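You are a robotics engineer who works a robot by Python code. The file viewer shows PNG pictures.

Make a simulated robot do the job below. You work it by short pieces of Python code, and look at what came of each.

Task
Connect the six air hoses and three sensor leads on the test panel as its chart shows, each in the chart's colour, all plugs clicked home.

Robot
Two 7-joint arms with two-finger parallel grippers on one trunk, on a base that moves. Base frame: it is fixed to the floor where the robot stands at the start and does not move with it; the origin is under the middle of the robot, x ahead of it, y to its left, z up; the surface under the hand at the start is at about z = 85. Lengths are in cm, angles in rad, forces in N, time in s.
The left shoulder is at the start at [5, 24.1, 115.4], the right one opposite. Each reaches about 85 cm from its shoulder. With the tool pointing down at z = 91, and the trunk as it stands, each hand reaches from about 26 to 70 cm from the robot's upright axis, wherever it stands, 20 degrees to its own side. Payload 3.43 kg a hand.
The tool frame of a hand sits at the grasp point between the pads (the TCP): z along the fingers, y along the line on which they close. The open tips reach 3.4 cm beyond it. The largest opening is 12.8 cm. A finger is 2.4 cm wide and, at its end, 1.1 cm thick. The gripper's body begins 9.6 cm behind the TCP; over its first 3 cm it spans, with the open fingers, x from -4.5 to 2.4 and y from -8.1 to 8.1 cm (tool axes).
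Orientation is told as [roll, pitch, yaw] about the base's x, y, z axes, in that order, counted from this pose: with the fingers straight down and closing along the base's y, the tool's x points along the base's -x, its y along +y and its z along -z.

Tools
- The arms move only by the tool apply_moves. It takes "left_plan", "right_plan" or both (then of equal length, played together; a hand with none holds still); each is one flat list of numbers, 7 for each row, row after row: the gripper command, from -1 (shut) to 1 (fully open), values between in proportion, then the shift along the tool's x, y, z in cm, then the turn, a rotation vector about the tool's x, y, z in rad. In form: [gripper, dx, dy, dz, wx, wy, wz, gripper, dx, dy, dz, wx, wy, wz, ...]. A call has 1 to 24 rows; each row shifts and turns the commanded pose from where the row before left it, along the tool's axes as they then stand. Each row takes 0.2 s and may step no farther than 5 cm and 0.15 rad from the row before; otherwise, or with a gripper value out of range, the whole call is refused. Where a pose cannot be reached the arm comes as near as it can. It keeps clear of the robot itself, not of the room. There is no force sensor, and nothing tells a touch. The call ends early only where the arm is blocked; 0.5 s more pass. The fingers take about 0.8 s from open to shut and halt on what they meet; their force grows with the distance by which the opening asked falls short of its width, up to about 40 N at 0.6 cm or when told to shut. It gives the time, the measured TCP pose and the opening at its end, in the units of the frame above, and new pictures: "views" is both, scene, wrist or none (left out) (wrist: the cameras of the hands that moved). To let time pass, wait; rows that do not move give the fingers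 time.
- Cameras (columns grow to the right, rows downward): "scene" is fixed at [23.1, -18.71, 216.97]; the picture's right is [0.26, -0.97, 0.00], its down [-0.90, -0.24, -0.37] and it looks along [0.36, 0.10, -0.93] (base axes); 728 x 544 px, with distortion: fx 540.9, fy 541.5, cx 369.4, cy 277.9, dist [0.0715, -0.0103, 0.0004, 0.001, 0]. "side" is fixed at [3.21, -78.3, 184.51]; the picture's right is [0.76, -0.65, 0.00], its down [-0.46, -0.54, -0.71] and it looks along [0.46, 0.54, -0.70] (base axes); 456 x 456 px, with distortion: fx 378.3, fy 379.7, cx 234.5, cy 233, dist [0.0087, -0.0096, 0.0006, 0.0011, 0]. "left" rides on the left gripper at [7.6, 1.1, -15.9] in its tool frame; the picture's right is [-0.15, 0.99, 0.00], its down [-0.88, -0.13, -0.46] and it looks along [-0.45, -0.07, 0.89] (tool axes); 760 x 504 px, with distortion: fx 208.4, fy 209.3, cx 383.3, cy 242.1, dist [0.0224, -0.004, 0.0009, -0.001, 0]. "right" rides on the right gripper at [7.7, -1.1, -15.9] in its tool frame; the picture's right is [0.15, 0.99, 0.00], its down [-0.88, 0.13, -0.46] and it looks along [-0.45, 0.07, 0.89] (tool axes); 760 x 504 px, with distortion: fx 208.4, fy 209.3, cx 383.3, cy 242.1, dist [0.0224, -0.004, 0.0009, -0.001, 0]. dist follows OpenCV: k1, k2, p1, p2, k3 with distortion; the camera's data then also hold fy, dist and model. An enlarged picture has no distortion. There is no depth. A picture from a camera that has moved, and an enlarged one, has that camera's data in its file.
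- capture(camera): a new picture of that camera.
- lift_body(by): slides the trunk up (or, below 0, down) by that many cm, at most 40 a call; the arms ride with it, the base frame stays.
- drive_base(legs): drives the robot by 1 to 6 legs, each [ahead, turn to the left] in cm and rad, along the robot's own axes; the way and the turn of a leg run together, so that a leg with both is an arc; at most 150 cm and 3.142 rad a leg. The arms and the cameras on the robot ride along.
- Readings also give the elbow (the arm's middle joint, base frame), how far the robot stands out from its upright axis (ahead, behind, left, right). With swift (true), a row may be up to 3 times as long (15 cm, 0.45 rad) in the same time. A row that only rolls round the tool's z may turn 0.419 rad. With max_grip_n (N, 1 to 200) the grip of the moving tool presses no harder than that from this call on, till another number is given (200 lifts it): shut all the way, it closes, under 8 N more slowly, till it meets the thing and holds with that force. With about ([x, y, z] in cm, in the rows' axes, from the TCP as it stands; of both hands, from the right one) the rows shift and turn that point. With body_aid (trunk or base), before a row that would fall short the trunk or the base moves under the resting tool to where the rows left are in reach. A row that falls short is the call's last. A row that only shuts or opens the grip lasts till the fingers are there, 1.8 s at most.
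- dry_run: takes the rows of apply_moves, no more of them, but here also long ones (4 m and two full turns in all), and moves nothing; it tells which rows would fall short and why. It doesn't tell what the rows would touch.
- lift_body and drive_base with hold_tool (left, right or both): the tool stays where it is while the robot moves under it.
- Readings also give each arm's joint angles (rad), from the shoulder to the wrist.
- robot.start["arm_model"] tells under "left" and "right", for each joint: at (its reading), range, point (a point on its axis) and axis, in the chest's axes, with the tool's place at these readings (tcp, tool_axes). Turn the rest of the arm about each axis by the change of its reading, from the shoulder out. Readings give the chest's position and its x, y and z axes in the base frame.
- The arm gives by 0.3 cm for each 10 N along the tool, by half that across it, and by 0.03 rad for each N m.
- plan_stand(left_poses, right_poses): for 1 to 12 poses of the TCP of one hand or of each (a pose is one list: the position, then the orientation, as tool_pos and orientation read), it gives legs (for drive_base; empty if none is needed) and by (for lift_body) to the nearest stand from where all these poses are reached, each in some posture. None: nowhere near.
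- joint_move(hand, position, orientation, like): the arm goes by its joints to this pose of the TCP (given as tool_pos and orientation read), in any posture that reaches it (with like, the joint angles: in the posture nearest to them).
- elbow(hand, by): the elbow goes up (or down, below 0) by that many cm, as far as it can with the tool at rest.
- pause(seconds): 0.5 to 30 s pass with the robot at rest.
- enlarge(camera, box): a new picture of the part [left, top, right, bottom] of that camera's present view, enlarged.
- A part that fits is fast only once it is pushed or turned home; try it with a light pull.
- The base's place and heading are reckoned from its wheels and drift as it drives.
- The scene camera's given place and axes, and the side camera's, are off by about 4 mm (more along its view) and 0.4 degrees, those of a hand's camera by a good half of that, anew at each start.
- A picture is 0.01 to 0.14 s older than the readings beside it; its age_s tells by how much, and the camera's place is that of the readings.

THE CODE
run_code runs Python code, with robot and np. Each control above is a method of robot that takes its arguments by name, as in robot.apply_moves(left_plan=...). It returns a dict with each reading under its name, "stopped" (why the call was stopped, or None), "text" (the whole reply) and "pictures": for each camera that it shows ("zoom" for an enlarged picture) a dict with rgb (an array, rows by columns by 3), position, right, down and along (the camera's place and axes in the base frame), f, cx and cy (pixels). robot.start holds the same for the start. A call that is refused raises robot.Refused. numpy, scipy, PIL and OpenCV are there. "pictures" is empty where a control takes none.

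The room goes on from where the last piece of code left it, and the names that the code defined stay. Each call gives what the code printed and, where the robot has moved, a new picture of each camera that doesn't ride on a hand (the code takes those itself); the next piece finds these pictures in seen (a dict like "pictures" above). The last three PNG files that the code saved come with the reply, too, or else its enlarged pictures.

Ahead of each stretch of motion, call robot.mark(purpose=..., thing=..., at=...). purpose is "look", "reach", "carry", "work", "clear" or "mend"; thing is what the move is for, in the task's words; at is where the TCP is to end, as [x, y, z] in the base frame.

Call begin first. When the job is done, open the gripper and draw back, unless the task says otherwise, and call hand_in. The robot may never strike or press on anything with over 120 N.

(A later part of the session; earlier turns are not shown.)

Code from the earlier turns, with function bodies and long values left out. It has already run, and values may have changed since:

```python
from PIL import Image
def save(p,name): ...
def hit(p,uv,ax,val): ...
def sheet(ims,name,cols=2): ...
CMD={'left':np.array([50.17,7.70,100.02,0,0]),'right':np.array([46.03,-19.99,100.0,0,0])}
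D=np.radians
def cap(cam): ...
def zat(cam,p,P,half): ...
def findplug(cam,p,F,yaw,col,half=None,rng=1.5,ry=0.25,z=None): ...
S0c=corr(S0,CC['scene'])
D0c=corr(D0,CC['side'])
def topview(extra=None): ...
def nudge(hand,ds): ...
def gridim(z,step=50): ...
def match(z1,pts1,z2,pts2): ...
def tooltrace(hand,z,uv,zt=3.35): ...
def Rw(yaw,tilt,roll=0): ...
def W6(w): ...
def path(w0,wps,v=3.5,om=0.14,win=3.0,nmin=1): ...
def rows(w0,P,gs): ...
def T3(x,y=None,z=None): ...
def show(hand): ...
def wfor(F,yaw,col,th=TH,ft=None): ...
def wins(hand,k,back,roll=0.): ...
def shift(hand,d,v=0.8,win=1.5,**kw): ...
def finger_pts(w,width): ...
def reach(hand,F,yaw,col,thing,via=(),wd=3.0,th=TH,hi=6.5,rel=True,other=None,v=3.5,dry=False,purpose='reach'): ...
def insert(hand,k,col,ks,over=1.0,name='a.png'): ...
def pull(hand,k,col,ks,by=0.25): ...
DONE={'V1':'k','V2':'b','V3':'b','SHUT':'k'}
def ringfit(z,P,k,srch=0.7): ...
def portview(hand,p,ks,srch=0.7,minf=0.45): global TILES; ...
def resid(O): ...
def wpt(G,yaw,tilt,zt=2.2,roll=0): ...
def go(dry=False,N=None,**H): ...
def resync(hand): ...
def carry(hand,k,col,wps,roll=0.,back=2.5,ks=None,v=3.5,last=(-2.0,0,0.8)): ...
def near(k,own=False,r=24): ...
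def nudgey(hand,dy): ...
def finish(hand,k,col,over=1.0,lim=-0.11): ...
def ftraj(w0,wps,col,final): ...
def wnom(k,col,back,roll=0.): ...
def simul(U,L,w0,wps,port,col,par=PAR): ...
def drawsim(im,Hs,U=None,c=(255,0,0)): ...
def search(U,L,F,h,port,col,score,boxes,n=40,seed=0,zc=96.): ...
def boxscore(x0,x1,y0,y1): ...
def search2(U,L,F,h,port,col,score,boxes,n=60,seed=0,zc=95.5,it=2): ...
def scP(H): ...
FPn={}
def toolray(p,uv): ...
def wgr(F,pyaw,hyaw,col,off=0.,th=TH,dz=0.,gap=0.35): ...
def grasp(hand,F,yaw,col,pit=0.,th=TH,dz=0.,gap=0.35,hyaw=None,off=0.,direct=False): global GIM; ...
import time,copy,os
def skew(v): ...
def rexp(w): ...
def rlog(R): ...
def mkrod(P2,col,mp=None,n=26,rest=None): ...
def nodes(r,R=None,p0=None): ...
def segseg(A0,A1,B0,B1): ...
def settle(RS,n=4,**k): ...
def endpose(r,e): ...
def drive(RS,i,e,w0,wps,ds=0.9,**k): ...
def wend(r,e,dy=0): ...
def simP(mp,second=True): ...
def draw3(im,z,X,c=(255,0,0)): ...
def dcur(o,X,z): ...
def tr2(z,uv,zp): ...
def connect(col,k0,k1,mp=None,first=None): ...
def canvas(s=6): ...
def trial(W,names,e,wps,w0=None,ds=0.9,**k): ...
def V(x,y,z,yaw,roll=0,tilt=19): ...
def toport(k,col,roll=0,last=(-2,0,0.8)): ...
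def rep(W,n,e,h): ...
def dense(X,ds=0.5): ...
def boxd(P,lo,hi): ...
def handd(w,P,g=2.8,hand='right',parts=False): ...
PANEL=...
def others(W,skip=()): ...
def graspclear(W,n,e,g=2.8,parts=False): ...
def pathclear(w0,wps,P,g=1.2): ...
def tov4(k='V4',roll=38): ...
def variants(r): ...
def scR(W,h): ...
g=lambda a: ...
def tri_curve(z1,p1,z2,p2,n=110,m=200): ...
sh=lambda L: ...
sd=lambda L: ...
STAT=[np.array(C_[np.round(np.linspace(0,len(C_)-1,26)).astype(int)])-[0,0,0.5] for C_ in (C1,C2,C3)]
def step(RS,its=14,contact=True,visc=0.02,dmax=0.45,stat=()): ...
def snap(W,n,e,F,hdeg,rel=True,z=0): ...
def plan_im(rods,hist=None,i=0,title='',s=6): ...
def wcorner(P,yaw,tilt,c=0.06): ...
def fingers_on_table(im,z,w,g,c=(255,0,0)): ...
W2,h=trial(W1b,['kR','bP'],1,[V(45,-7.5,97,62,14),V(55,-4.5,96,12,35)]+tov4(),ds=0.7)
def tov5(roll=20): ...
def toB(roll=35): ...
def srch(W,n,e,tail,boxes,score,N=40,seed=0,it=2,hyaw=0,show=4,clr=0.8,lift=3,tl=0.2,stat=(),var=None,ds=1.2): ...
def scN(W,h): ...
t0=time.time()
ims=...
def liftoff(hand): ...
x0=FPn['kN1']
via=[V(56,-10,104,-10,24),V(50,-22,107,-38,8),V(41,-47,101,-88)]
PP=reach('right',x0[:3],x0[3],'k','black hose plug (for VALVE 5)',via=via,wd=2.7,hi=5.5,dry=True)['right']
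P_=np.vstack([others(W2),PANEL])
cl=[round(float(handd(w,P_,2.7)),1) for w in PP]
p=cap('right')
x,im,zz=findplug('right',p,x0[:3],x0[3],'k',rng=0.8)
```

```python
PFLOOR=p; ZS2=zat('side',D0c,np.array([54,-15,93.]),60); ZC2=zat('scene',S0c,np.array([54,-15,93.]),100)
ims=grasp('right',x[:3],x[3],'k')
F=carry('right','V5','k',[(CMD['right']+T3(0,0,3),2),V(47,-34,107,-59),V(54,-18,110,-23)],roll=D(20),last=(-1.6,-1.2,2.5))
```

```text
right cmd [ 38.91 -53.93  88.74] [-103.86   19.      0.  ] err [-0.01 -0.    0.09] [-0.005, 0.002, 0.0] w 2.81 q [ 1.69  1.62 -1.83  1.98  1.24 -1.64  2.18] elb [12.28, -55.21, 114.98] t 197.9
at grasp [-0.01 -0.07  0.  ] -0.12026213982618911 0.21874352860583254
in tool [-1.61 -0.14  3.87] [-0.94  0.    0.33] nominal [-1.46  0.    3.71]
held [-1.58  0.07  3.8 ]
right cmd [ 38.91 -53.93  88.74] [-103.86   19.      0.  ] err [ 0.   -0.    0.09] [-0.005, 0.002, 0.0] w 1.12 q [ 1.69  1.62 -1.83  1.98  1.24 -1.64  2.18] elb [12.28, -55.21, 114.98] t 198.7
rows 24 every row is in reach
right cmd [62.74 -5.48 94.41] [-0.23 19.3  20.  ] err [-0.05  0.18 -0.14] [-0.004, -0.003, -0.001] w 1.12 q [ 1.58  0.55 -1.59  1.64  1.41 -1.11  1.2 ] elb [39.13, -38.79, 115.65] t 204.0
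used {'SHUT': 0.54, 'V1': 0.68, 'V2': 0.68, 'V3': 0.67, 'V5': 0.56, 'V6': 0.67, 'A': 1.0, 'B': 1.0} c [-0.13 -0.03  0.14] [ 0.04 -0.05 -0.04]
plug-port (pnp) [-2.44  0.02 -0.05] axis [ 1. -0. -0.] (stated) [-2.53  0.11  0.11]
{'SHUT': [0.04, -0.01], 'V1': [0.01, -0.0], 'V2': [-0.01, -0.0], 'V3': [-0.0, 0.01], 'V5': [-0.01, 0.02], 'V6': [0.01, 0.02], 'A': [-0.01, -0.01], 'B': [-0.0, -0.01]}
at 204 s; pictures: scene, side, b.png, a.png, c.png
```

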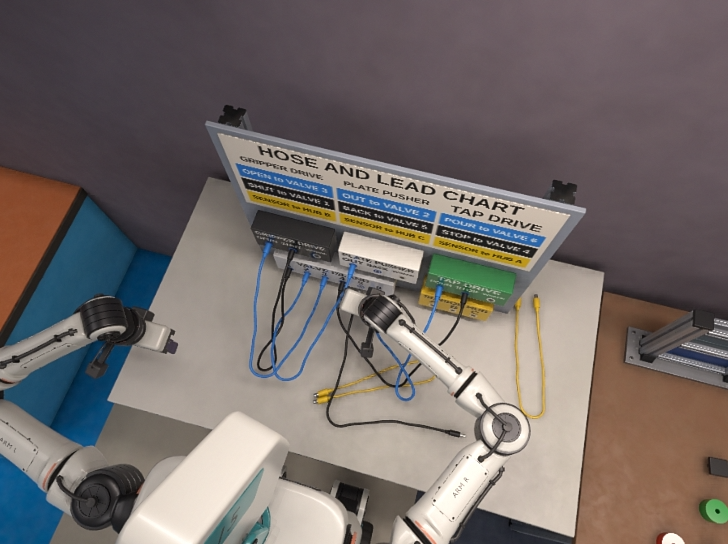

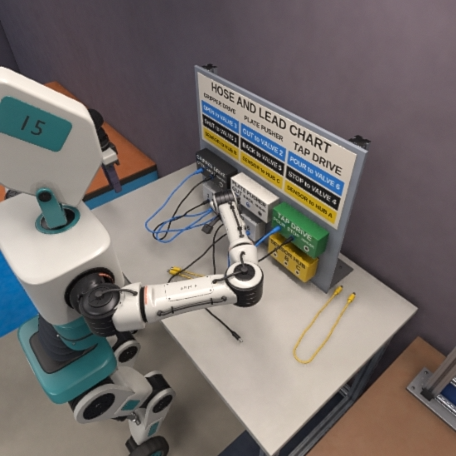

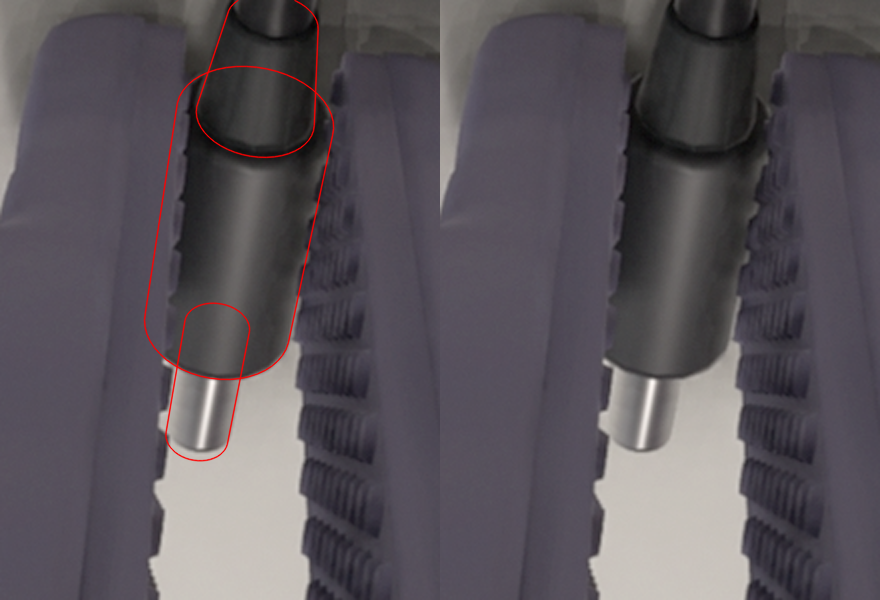

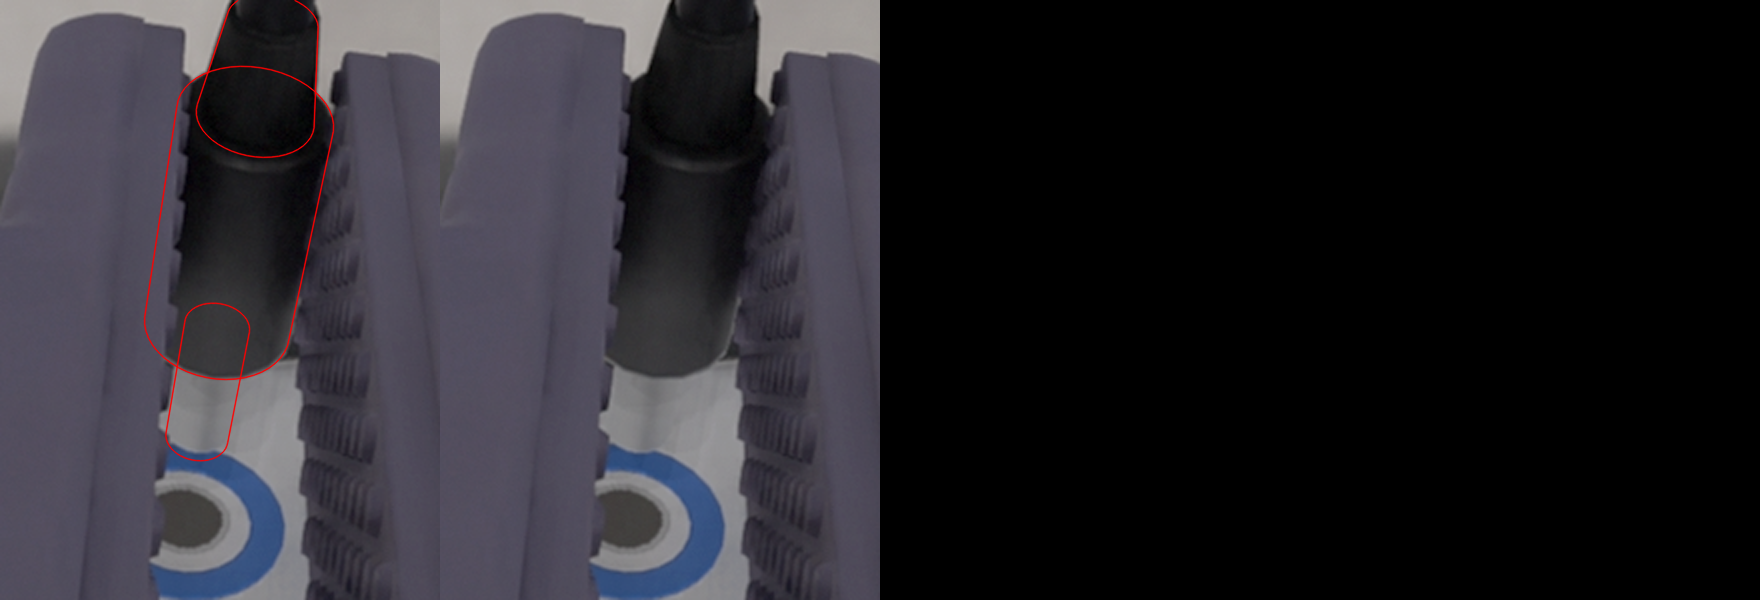

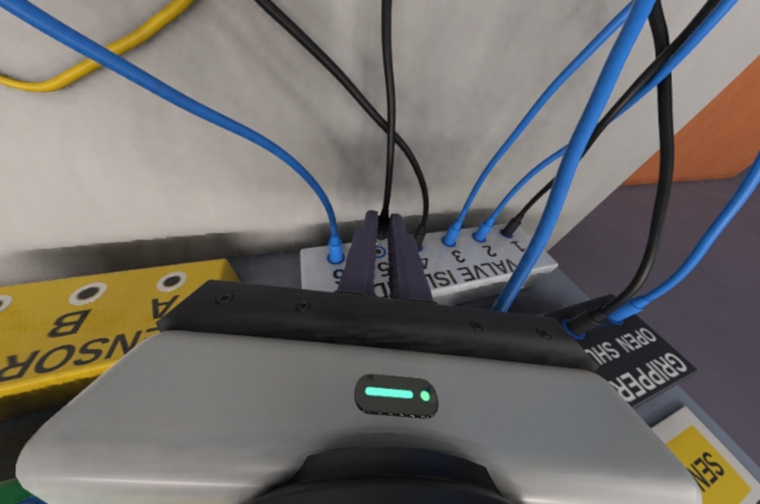

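```python
nudge('right',-0.04)
finish('right','V5','k')
top=topview(); Image.fromarray(top).save('b.png')
xk,im,zz=findplug('scene',S0c,hit(seen['scene'],(459,434),2,85.7),D(-85),'k',rng=1.8,ry=0.3); xk2,im2,zz=findplug('side',D0c,xk[:3],xk[3],'k',rng=0.6); sheet([im,im2],'c.png',2)
```

```text
offset [ 2.51 -0.02  0.06]
right cmd [64.49 -5.5  94.48] [-0.23 19.3  20.  ] err [-0.23  0.09  0.  ] [-0.005, 0.004, 0.0] w 1.12 q [ 1.58  0.52 -1.57  1.57  1.44 -1.11  1.14] elb [39.85, -38.04, 115.4] t 205.4
entered [-1.03 -0.01  0.06]
right cmd [66.26 -5.51 94.48] [-0.23 19.3  20.  ] err [-0.98  0.05  0.02] [-0.009, 0.026, 0.006] w 1.12 q [ 1.57  0.49 -1.57  1.48  1.48 -1.12  1.07] elb [39.97, -36.65, 115.38] t 206.6
plug-port [-0.07  0.    0.02] on axis [-0.045, 0.01, 0.0]
right cmd [65.01 -5.5  94.48] [-0.23 19.3  20.  ] err [ 0.02  0.11 -0.03] [-0.005, -0.001, -0.002] w 1.12 q [ 1.57  0.51 -1.57  1.53  1.44 -1.11  1.12] elb [39.74, -37.44, 115.27] t 207.6
plug-port [-0.07 -0.01  0.05] on axis [-0.021, 0.013, 0.0]
scene plug [ 40.88 -34.96  85.7 ] -92.0 res 0.09
side plug [ 40.88 -34.96  85.7 ] -92.1 res 0.05
at 208 s; pictures: scene, side, a.png, b.png, c.png
```

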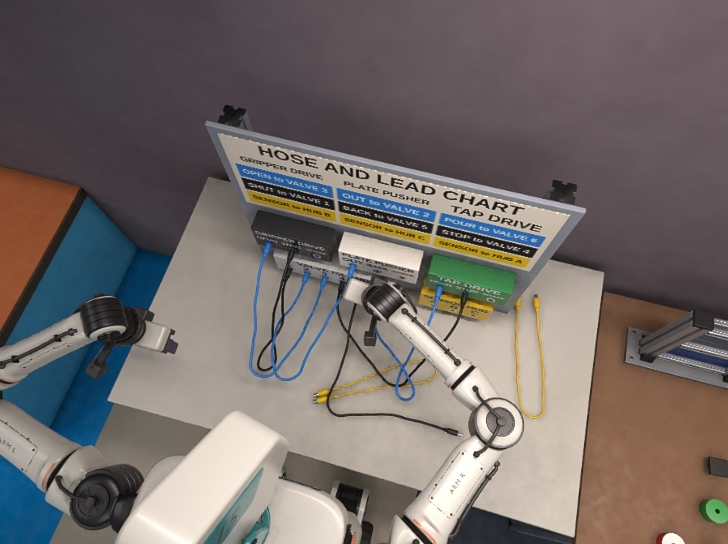

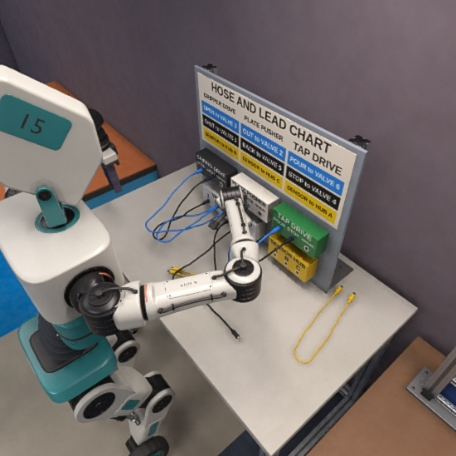

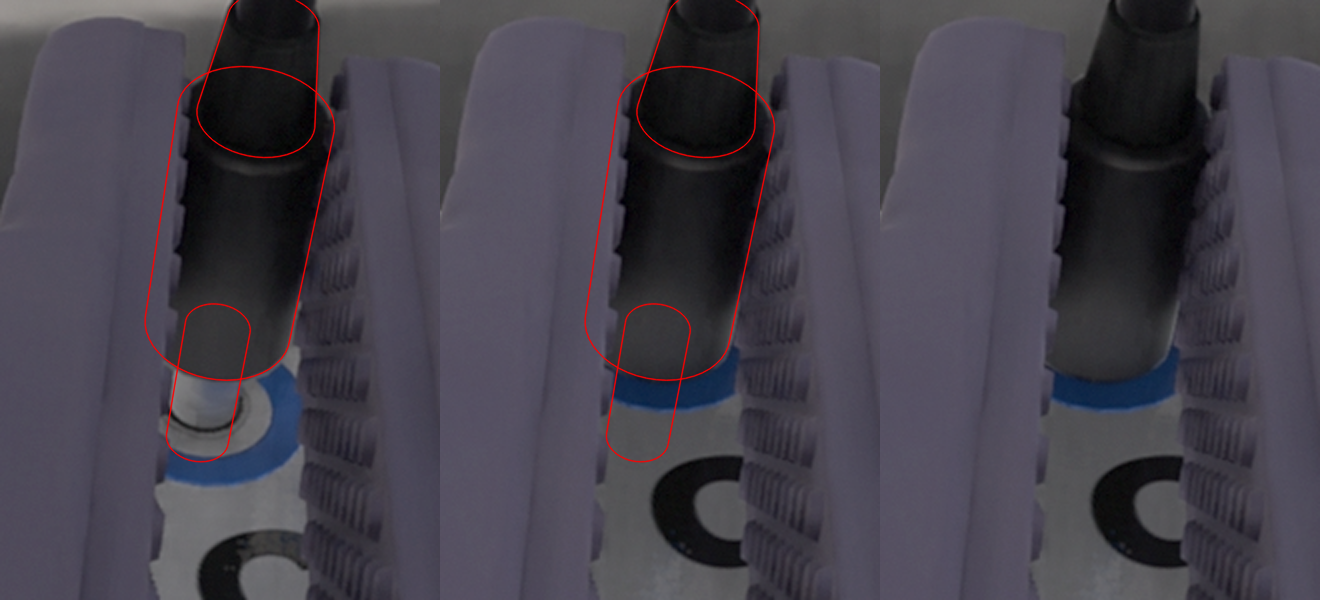

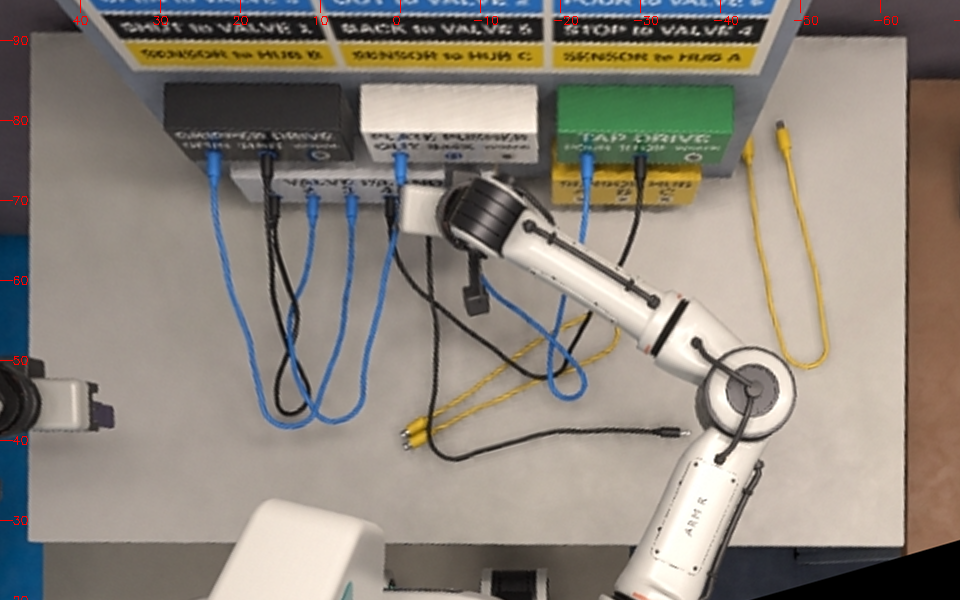

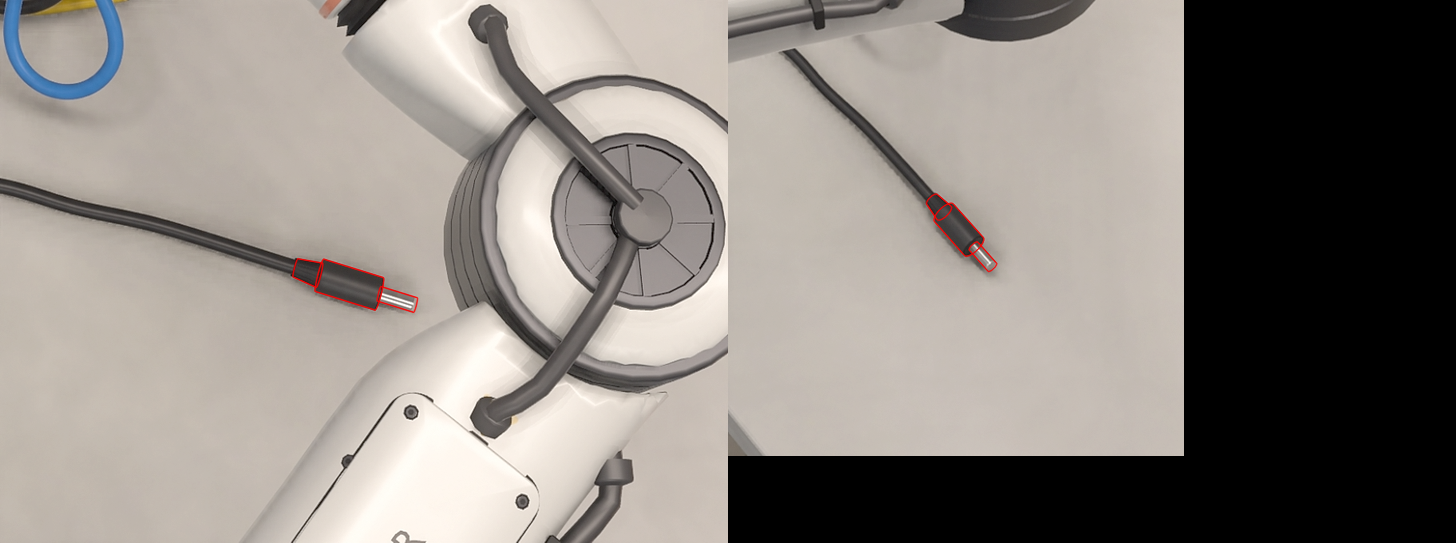

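```python
W3,h=trial(W2,['kN','kR','bP'],0,[V(47,-34,107,-59),V(54,-18,110,-23)]+tov5(),ds=0.8); print(endpose(W3['kN'],1)); snap(W3,'kN',1,xk[:3],-92)
via=[V(57,-10,103,-12,14),V(48,-19,106,-50,4),V(42,-29,100,-84)]
PP=reach('right',xk[:3],xk[3],'k','black hose plug (for BACK)',via=via,wd=2.7,hi=5.5,dry=True)['right']
P_=np.vstack([others(W3),PANEL]); print([round(float(handd(w,P_,2.7)),1) for w in PP])
ims=[]
for v_ in ([V(43,-28,102,-75),V(52,-15,110,-30)],[V(45,-32,104,-55),V(54,-20,110,-10)],[V(40,-24,102,-80),V(48,-10,110,-40)]):
    Wb,h=trial(W3,['kN','kR','bP'],1,v_+toport('BACK','k',last=(-2,0,1.2)),ds=0.7,stat=STAT[:1]); ims.append(plan_im(Wb.values(),h,0,'')); print(np.round(nodes(Wb['kN'])[8:17:2],1).tolist(),round(pathclear(wend(W3['kN'],1)+T3(0,0,3),v_+toport('BACK','k',last=(-2,0,1.2))[:2],others(W3,['kN'])),1))
sheet(ims,'a.png',3)
```

```text
(array([ 46.15, -36.07,  85.6 ]), np.float64(-85.36628450435818), np.float64(0.891626534484664))
kN (array([ 41.3 , -34.78,  85.61]), np.float64(-95.47077662204971), np.float64(1.1272268868596351))
rows 19 every row is in reach
[0.9, 1.5, 1.6, 2.1, 3.7, 5.4, 5.6, 4.1, 4.4, 5.0, 4.8, 5.0, 6.6, 8.4, 8.6, 7.0, 4.6, 3.4, 3.0]
[[49.2, -7.4, 90.8], [45.0, -9.3, 90.7], [42.2, -12.7, 90.5], [44.5, -15.8, 91.5], [48.3, -14.4, 93.6]] 3.0
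[[49.2, -7.5, 90.8], [45.0, -9.3, 90.7], [42.2, -12.7, 90.5], [44.5, -15.8, 91.5], [48.3, -14.5, 93.6]] 3.0
[[49.2, -7.4, 90.8], [45.0, -9.3, 90.7], [42.2, -12.7, 90.5], [44.5, -15.7, 91.5], [48.3, -14.4, 93.6]] 3.0
at 208 s; pictures: scene, side, a.png
```

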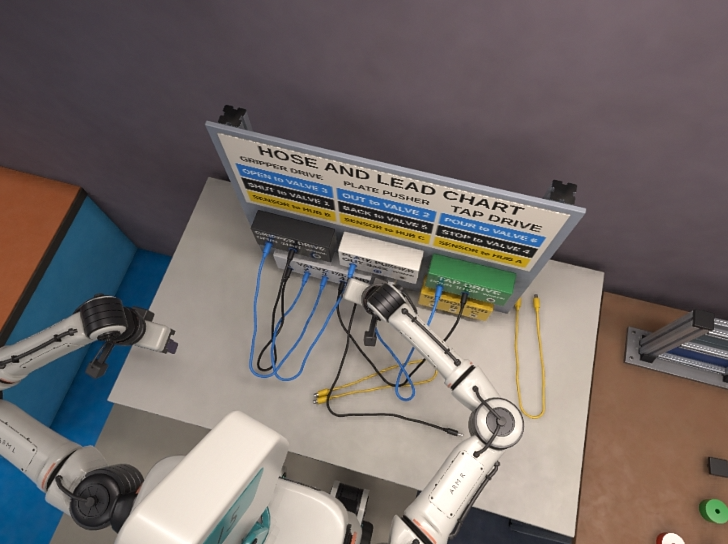

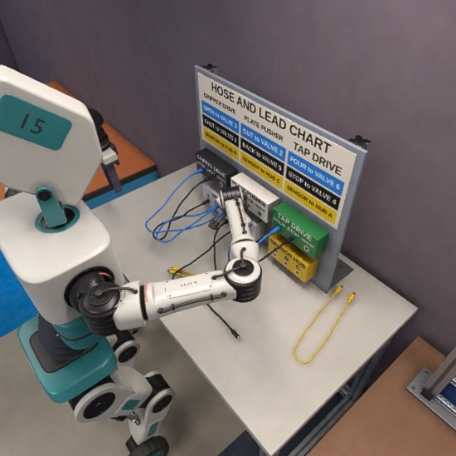

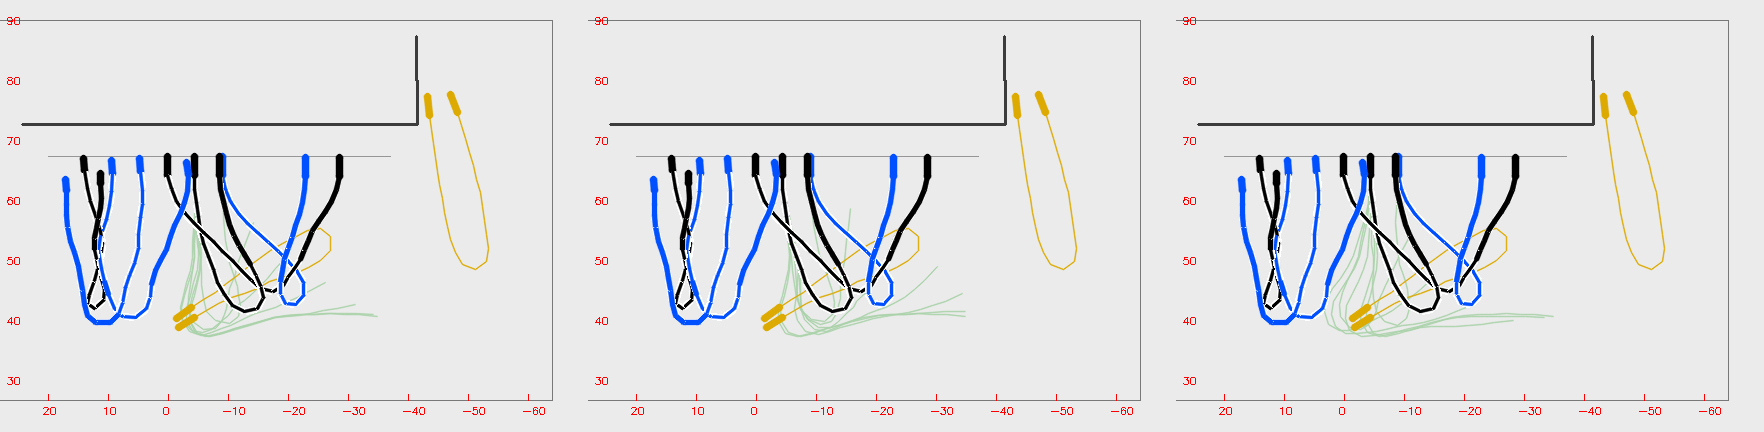

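```python
reach('right',xk[:3],xk[3],'k','black hose plug (for BACK)',via=via,wd=2.7,hi=5.5)
p=cap('right'); x,im,zz=findplug('right',p,xk[:3],xk[3],'k',rng=0.8); Image.fromarray(im).save('a.png'); save(p,'b.png')
```

```text
right cmd [65.01 -5.5  94.48] [-0.23 19.3  20.  ] err [-0.11 -0.04 -0.05] [-0.006, 0.001, 0.006] w 2.69 q [ 1.57  0.52 -1.57  1.54  1.44 -1.1   1.11] elb [39.72, -37.69, 115.43] t 208.5
right cmd [ 40.97 -32.37  92.04] [-92.  19.   0.] err [-0.09  0.1  -0.04] [-0.0, 0.0, 0.006] w 2.69 q [ 1.87  1.09 -1.94  2.27  1.48 -1.71  2.75] elb [26.98, -50.84, 119.08] t 212.5
right plug [ 40.88 -35.02  85.7 ] -92.3 res 0.19
at 213 s; pictures: scene, side, a.png, b.png
```

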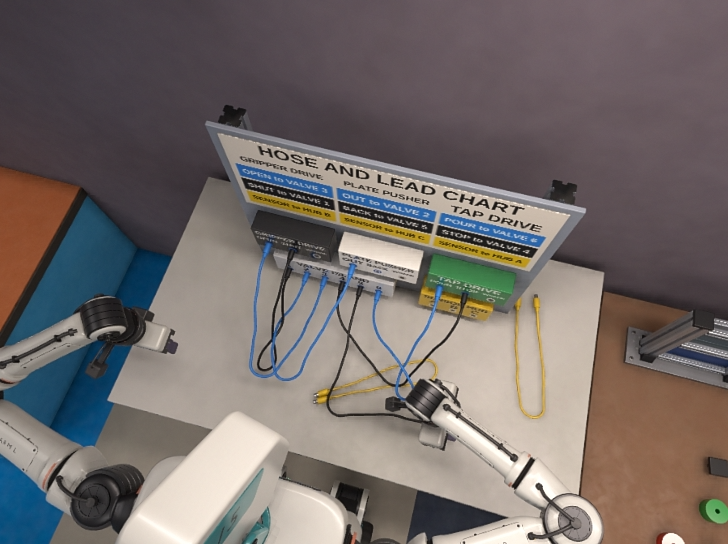

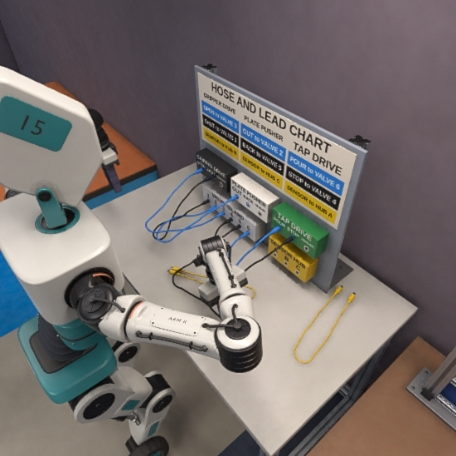

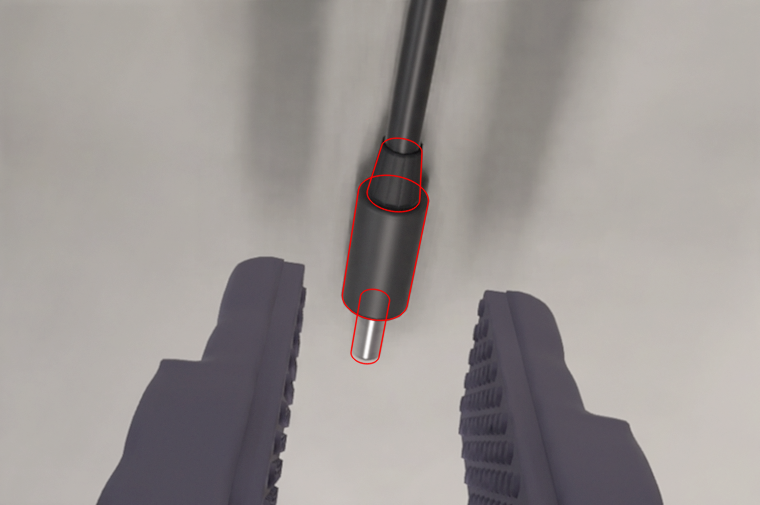

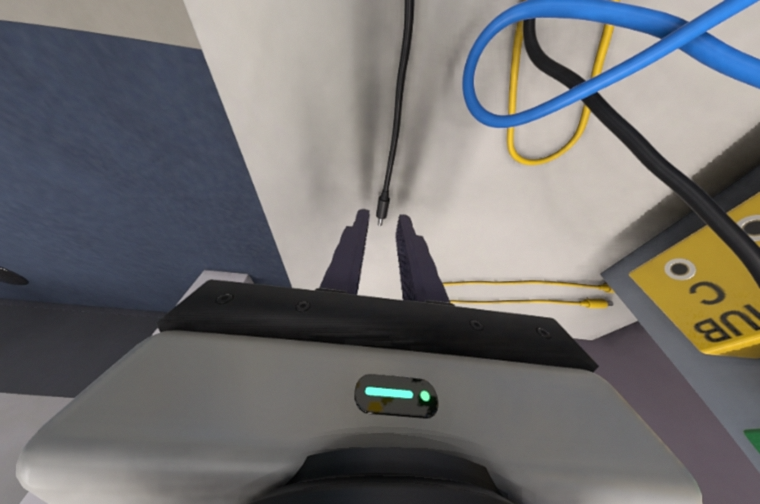

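```python
ims=grasp('right',x[:3],x[3],'k')
F=carry('right','BACK','k',[(CMD['right']+T3(0,0,3),2),V(43,-31,104,-65),V(53,-19,110,-18)],last=(-2.2,-0.4,0.8))
```

```text
right cmd [ 40.99 -32.43  88.74] [-92.34  19.     0.  ] err [-0.06 -0.02 -0.07] [-0.0, 0.0, -0.0] w 2.69 q [ 1.78  1.09 -1.98  2.26  1.39 -1.65  2.78] elb [27.6, -50.83, 117.67] t 213.8
at grasp [0.01 0.28 0.  ] 0.0210499583716184 0.17411390312851885
in tool [-1.42 -0.05  3.64] [-0.95 -0.    0.32] nominal [-1.46  0.    3.71]
held [-1.44  0.07  3.68]
right cmd [ 40.99 -32.43  88.74] [-92.34  19.     0.  ] err [-0.08  0.03  0.15] [-0.0, 0.0, -0.0] w 1.09 q [ 1.79  1.09 -1.97  2.26  1.4  -1.65  2.78] elb [27.76, -50.68, 118.06] t 214.3
rows 19 every row is in reach
right cmd [ 62.91  -8.53 107.08] [-0.23 18.94  0.  ] err [-0.1   0.13 -0.15] [-0.005, -0.002, -0.001] w 1.09 q [ 1.92  0.38 -1.63  1.46  1.59 -1.52  1.08] elb [39.62, -33.82, 125.51] t 218.6
used {'SHUT': 0.64, 'GS': 0.82, 'OUT': 0.56, 'BACK': 0.58, 'PS': 1.0, 'POUR': 0.62, 'STOP': 0.61, 'V1': 0.68, 'V2': 0.68, 'V3': 0.67, 'V4': 0.68, 'V5': 0.68, 'V6': 0.5, 'A': 1.0, 'B': 1.0} c [-0.12  0.19  0.15] [ 0.03  0.03 -0.04]
plug-port (pnp) [-2.5   0.04 -0.04] axis [ 1. -0.  0.] (stated) [-2.75  0.12 -0.07]
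{'SHUT': [0.02, -0.0], 'GS': [0.06, -0.02], 'OUT': [0.01, -0.01], 'BACK': [-0.01, -0.01], 'PS': [0.01, -0.02], 'POUR': [-0.01, 0.02], 'STOP': [0.03, 0.03], 'V1': [0.0, 0.01], 'V2': [-0.01, 0.0], 'V3': [-0.01, 0.01], 'V4': [-0.04, 0.02], 'V5': [-0.01, 0.03], 'V6': [-0.01, 0.03], 'A': [-0.01, -0.04], 'B': [-0.0, -0.04]}
at 219 s; pictures: scene, side, b.png, a.png, c.png
```

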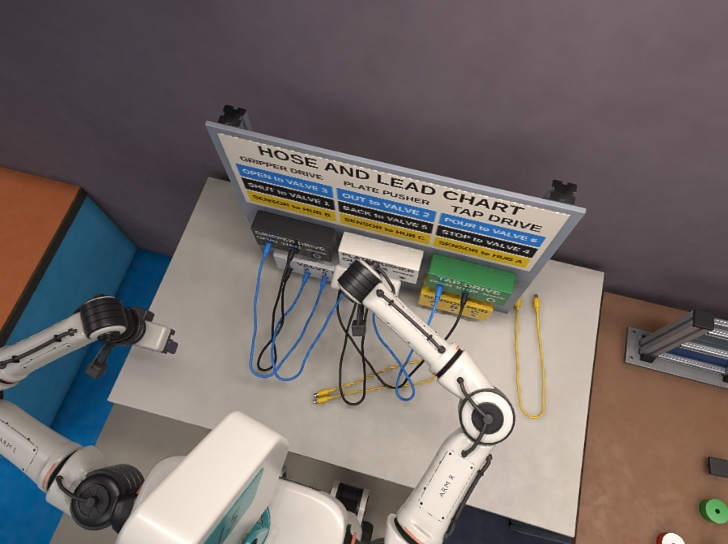

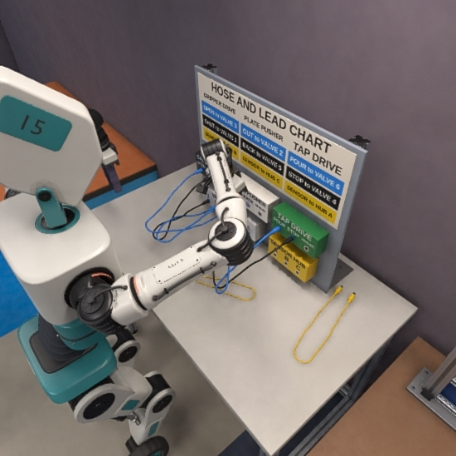

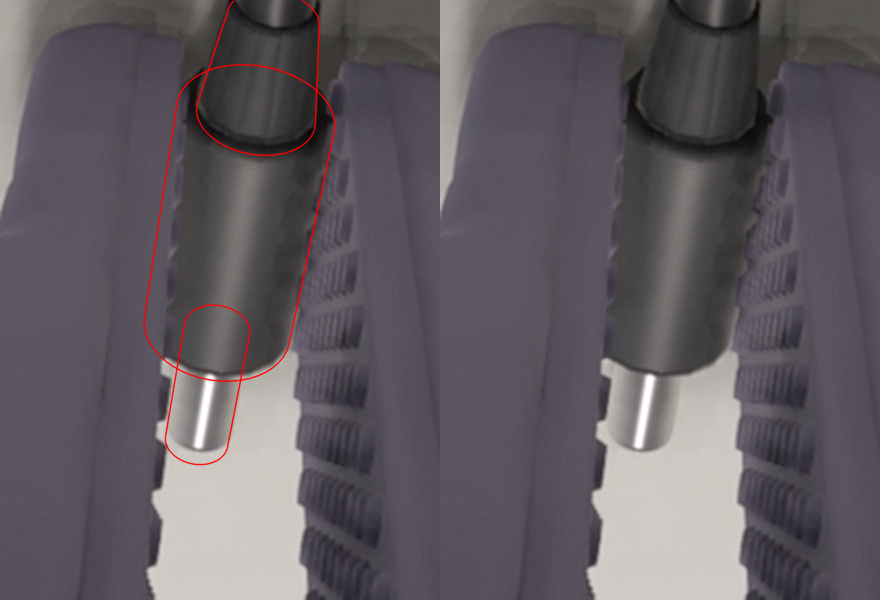

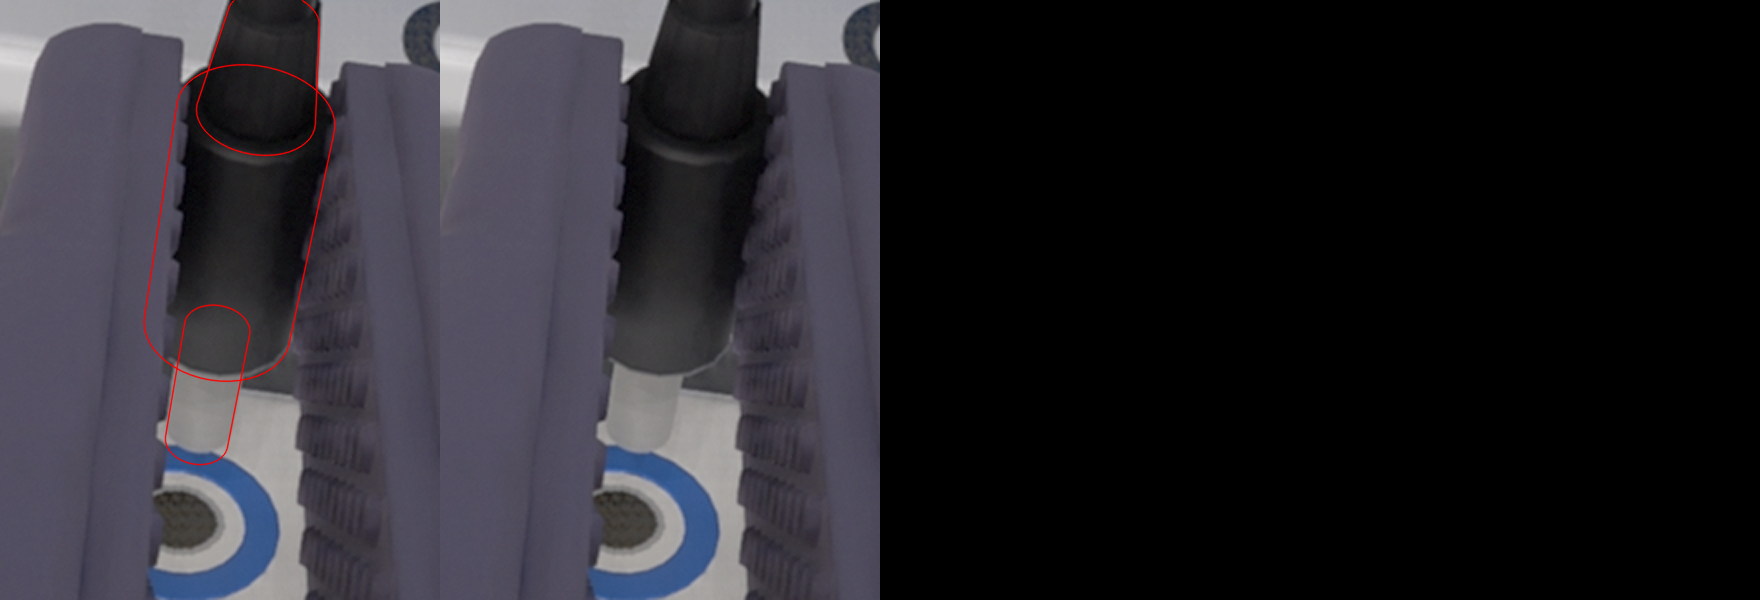

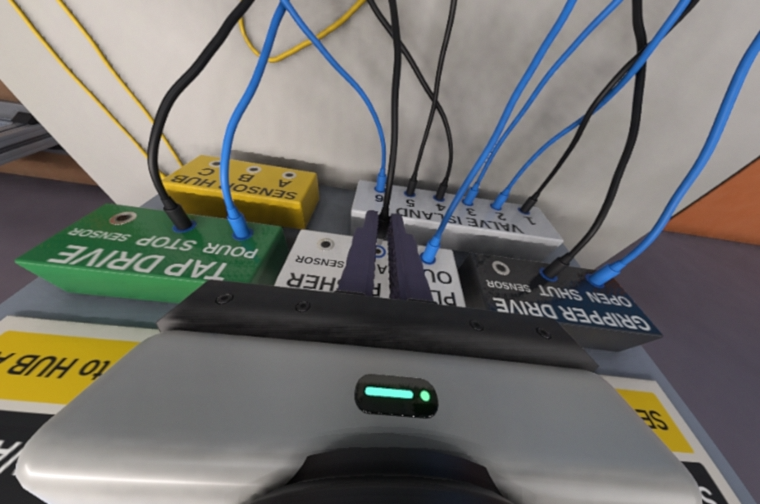

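```python
nudge('right',-0.08)
finish('right','BACK','k')
top=topview(); Image.fromarray(top).save('b.png')
z2=zat('scene',S0c,np.array([45,-9,88.]),70); z1=zat('side',D0c,np.array([46,-12,89.]),50); sheet([gridim(z2),gridim(z1)],'c.png',2); print(DONE)
```

```text
offset [ 2.58 -0.04  0.04]
right cmd [ 64.72  -8.57 107.12] [-0.23 18.94  0.  ] err [-0.35  0.19  0.1 ] [-0.008, 0.001, 0.0] w 1.09 q [ 1.91  0.35 -1.63  1.37  1.59 -1.53  1.02] elb [40.08, -32.64, 125.27] t 219.8
entered [-1.03 -0.    0.08]
right cmd [ 66.49  -8.58 107.12] [-0.23 18.94  0.  ] err [-1.02  0.2   0.06] [-0.009, 0.023, 0.003] w 1.09 q [ 1.9   0.31 -1.62  1.28  1.6  -1.54  0.96] elb [40.35, -31.67, 124.96] t 221.0
plug-port [-0.09 -0.01  0.07] on axis [-0.024, -0.008, 0.0]
right cmd [ 65.24  -8.57 107.12] [-0.23 18.94  0.  ] err [ 0.04  0.07 -0.13] [-0.008, -0.005, -0.003] w 1.09 q [ 1.9   0.34 -1.62  1.34  1.57 -1.53  1.  ] elb [40.31, -32.37, 124.76] t 221.9
plug-port [-0.1  -0.01  0.05] on axis [-0.055, -0.012, 0.0]
{'V1': 'k', 'V2': 'b', 'V3': 'b', 'SHUT': 'k', 'OPEN': 'b', 'OUT': 'b', 'V6': 'b', 'POUR': 'b', 'STOP': 'k', 'V4': 'k', 'V5': 'k', 'BACK': 'k'}
at 222 s; pictures: scene, side, a.png, b.png, c.png
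```

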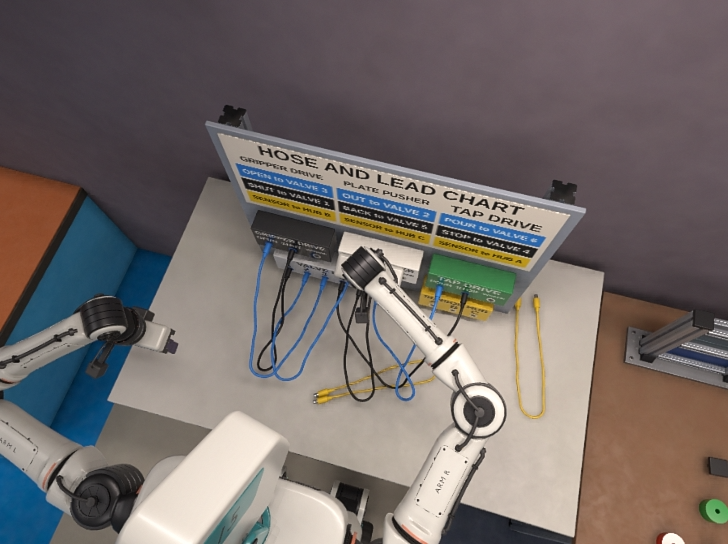

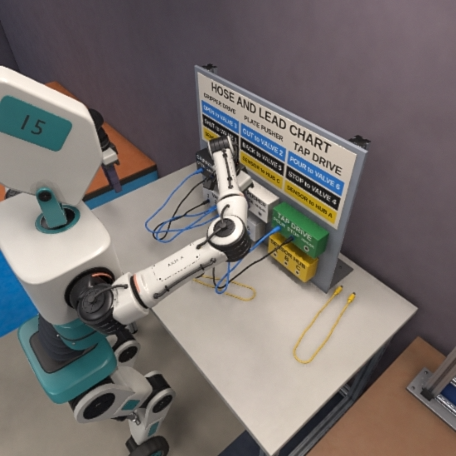

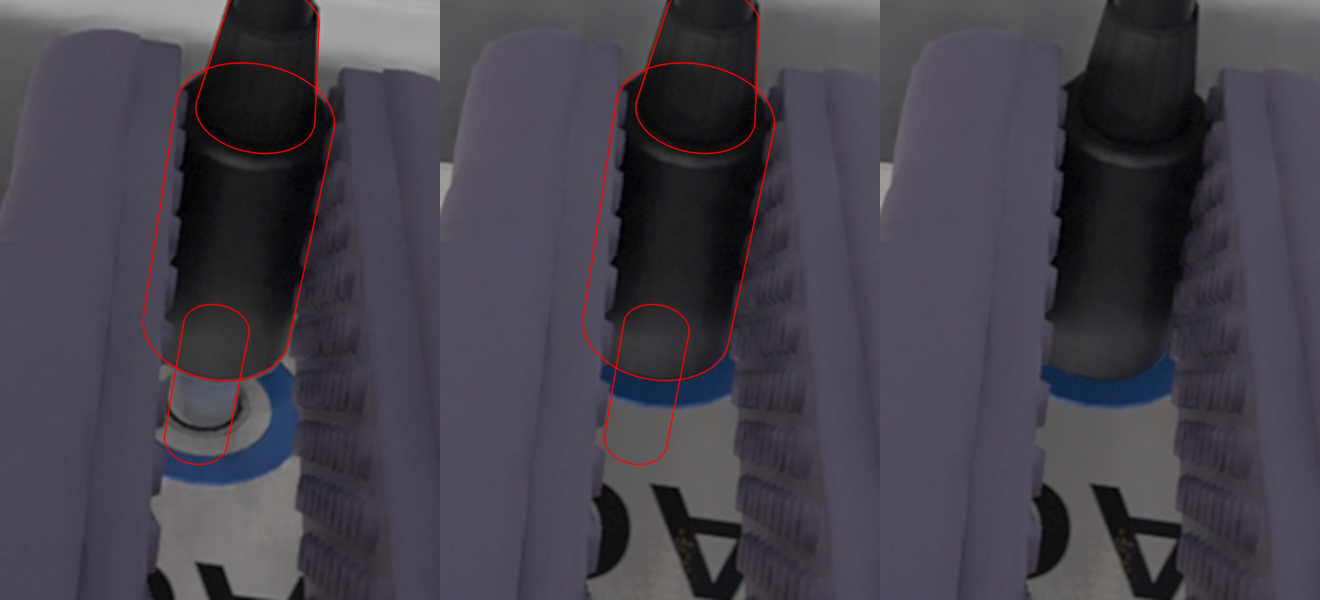

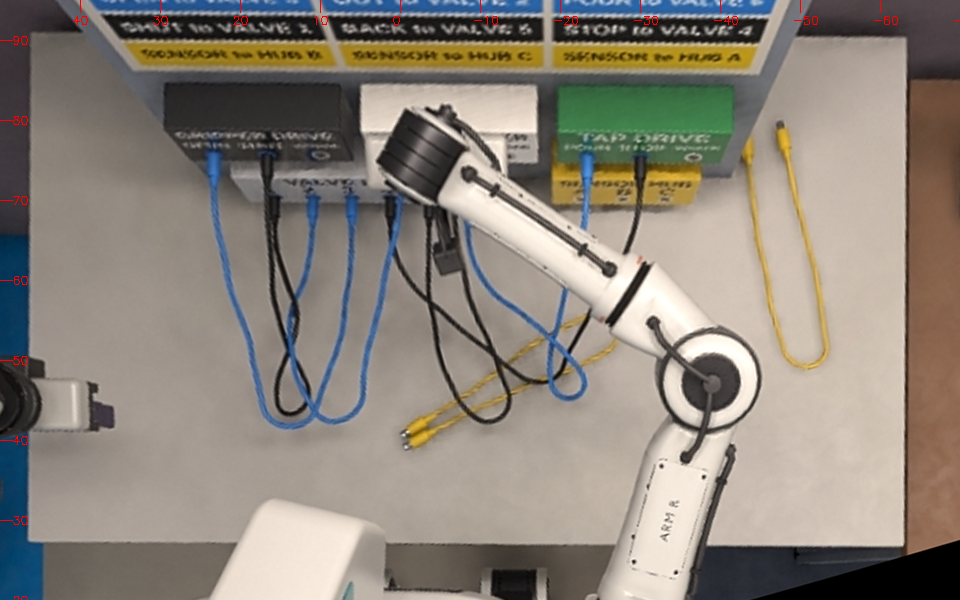

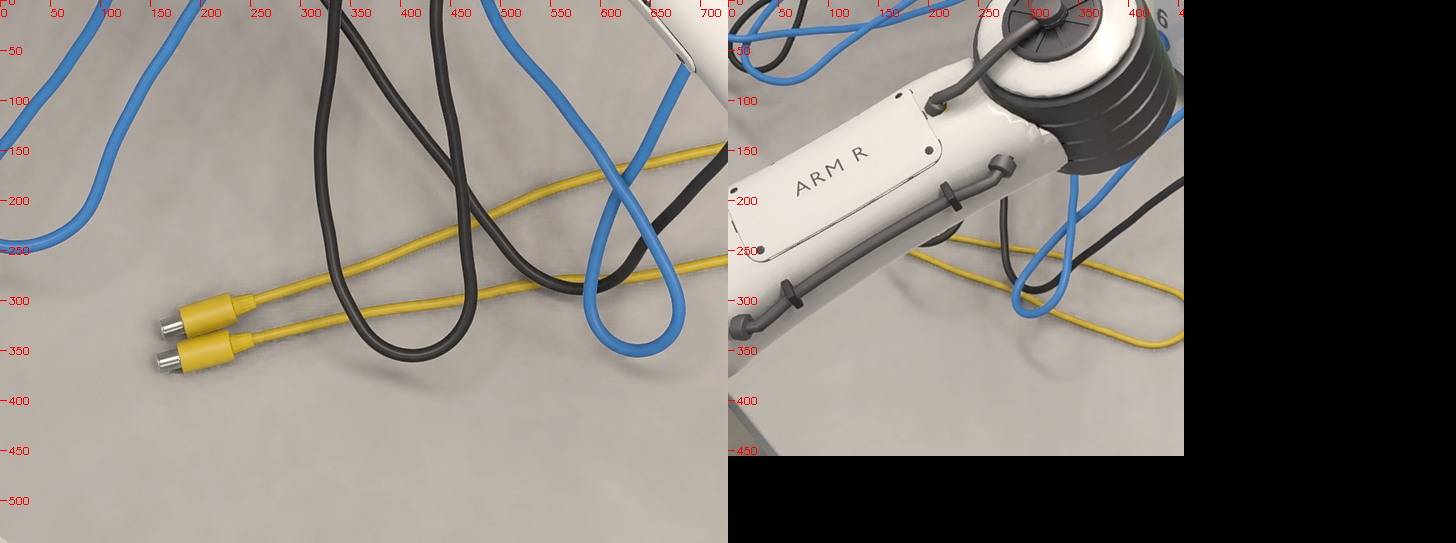

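```python
W4,h=trial(W3,['kN','kR','bP'],1,[V(43,-31,104,-65),V(53,-19,110,-18)]+toport('BACK','k'),ds=0.7)
# fit the hanging hoses to the scene picture: keep model heights, take bearings from the traced picture
tr_kN=[(333,0),(328,70),(321,140),(323,200),(333,260),(352,310),(380,348),(415,356),(448,345),(468,312),(467,260),(462,190),(450,120),(439,60),(437,0)]
im=gridim(z2)
for n in('kN','kR','bP','yC'): draw3(im,z2,nodes(W4[n]))
Image.fromarray(im).save('b.png')
def yvar(r):
    out=[]
    for kb in (1,0.5,1.6): q=copy.deepcopy(r); q['k']*=kb; out.append(q)
    return out
def tohub(k,roll): pre=wnom(k,'y',2.2,D(roll)); return [pre+T3(-3,-2,1.0),pre,wnom(k,'y',0,D(roll))]
for k,rolls in (('B',(25,30,35,40)),('C',(0,10,15)),('A',(45,50,55,60,-25,-30))):
    for ro in rolls: print(k,ro,handd(wnom(k,'y',0,D(ro)),others(W4),1.4,parts=True),round(handd(wnom(k,'y',0,D(ro)),PANEL,1.4),2))
ST4=[nodes(W4[n]) for n in('kN','kR','bP')]; ims=[]
for e in (0,1):
    for via in ([V(36,-12,91,130),V(38,-36,92,120),V(50,-38,95,50,15)],[V(34,-8,91,150),V(33,-36,92,190),V(44,-44,96,90,0),V(53,-36,95,30,20)],[V(35,-8,91,100),V(37,-30,92,60),V(50,-35,95,20,20)]):
        Wn=dict(W4); RS=[copy.deepcopy(W4['yC'])]; w0=wend(RS[0],e); h=drive(RS,0,e,w0,[w0+T3(-0.5,0,1.5)]+via+tohub('B',35),ds=0.8,stat=ST4); Wn['yC']=RS[0]; s=rep(Wn,'yC',e,h)+' cl %.1f %.1f'%graspclear(Wn,'yC',1-e); print(s); ims.append(plan_im(Wn.values(),h,0,s))
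sheet(ims,'a.png',3)
```

```text
B 25 {'tip': 10.1, 'fin': 5.6, 'root': 1.1, 'hous': 1.1, 'wrist': 9.5, 'cam': 8.4} 0.53
B 30 {'tip': 10.0, 'fin': 5.7, 'root': 2.1, 'hous': 1.5, 'wrist': 9.9, 'cam': 9.2} 0.51
B 35 {'tip': 9.9, 'fin': 5.8, 'root': 3.0, 'hous': 2.0, 'wrist': 10.4, 'cam': 10.0} 0.5
B 40 {'tip': 9.9, 'fin': 6.0, 'root': 3.9, 'hous': 2.7, 'wrist': 11.0, 'cam': 10.9} 0.52
C 0 {'tip': 10.8, 'fin': 6.4, 'root': 0.9, 'hous': 0.3, 'wrist': 8.7, 'cam': 7.8} 0.53
C 10 {'tip': 10.6, 'fin': 6.4, 'root': 2.9, 'hous': 1.2, 'wrist': 9.6, 'cam': 9.5} 0.53
C 15 {'tip': 10.6, 'fin': 6.5, 'root': 3.9, 'hous': 2.0, 'wrist': 10.2, 'cam': 10.5} 0.54
A 45 {'tip': 9.9, 'fin': 6.3, 'root': 1.1, 'hous': -0.2, 'wrist': 8.2, 'cam': 7.3} 0.47
A 50 {'tip': 9.9, 'fin': 6.3, 'root': 2.1, 'hous': 0.2, 'wrist': 8.6, 'cam': 8.2} 0.48
A 55 {'tip': 9.9, 'fin': 6.4, 'root': 3.1, 'hous': 0.7, 'wrist': 9.1, 'cam': 9.1} 0.47
A 60 {'tip': 9.9, 'fin': 6.5, 'root': 4.0, 'hous': 1.7, 'wrist': 9.7, 'cam': 10.1} 0.47
A -25 {'tip': 10.0, 'fin': 5.7, 'root': 1.4, 'hous': 1.0, 'wrist': 4.3, 'cam': 7.3} 0.5
A -30 {'tip': 10.0, 'fin': 5.7, 'root': 2.3, 'hous': -0.5, 'wrist': 3.7, 'cam': 5.9} 0.47
yC free (46,-23,85.7) h105 p2 minx 35 cl 0.4 12.5
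yC free (42,-22,85.7) h110 p2 minx 31 cl -0.8 15.9
yC free (43,-21,85.7) h107 p2 minx 35 cl -0.9 15.9
yC free (47,-21,85.7) h126 p2 minx 35 cl -1.4 7.8
yC free (45,-23,85.7) h131 p2 minx 31 cl -0.2 8.1
yC free (44,-21,85.7) h123 p2 minx 35 cl -1.1 11.0
at 222 s; pictures: b.png, a.png
```

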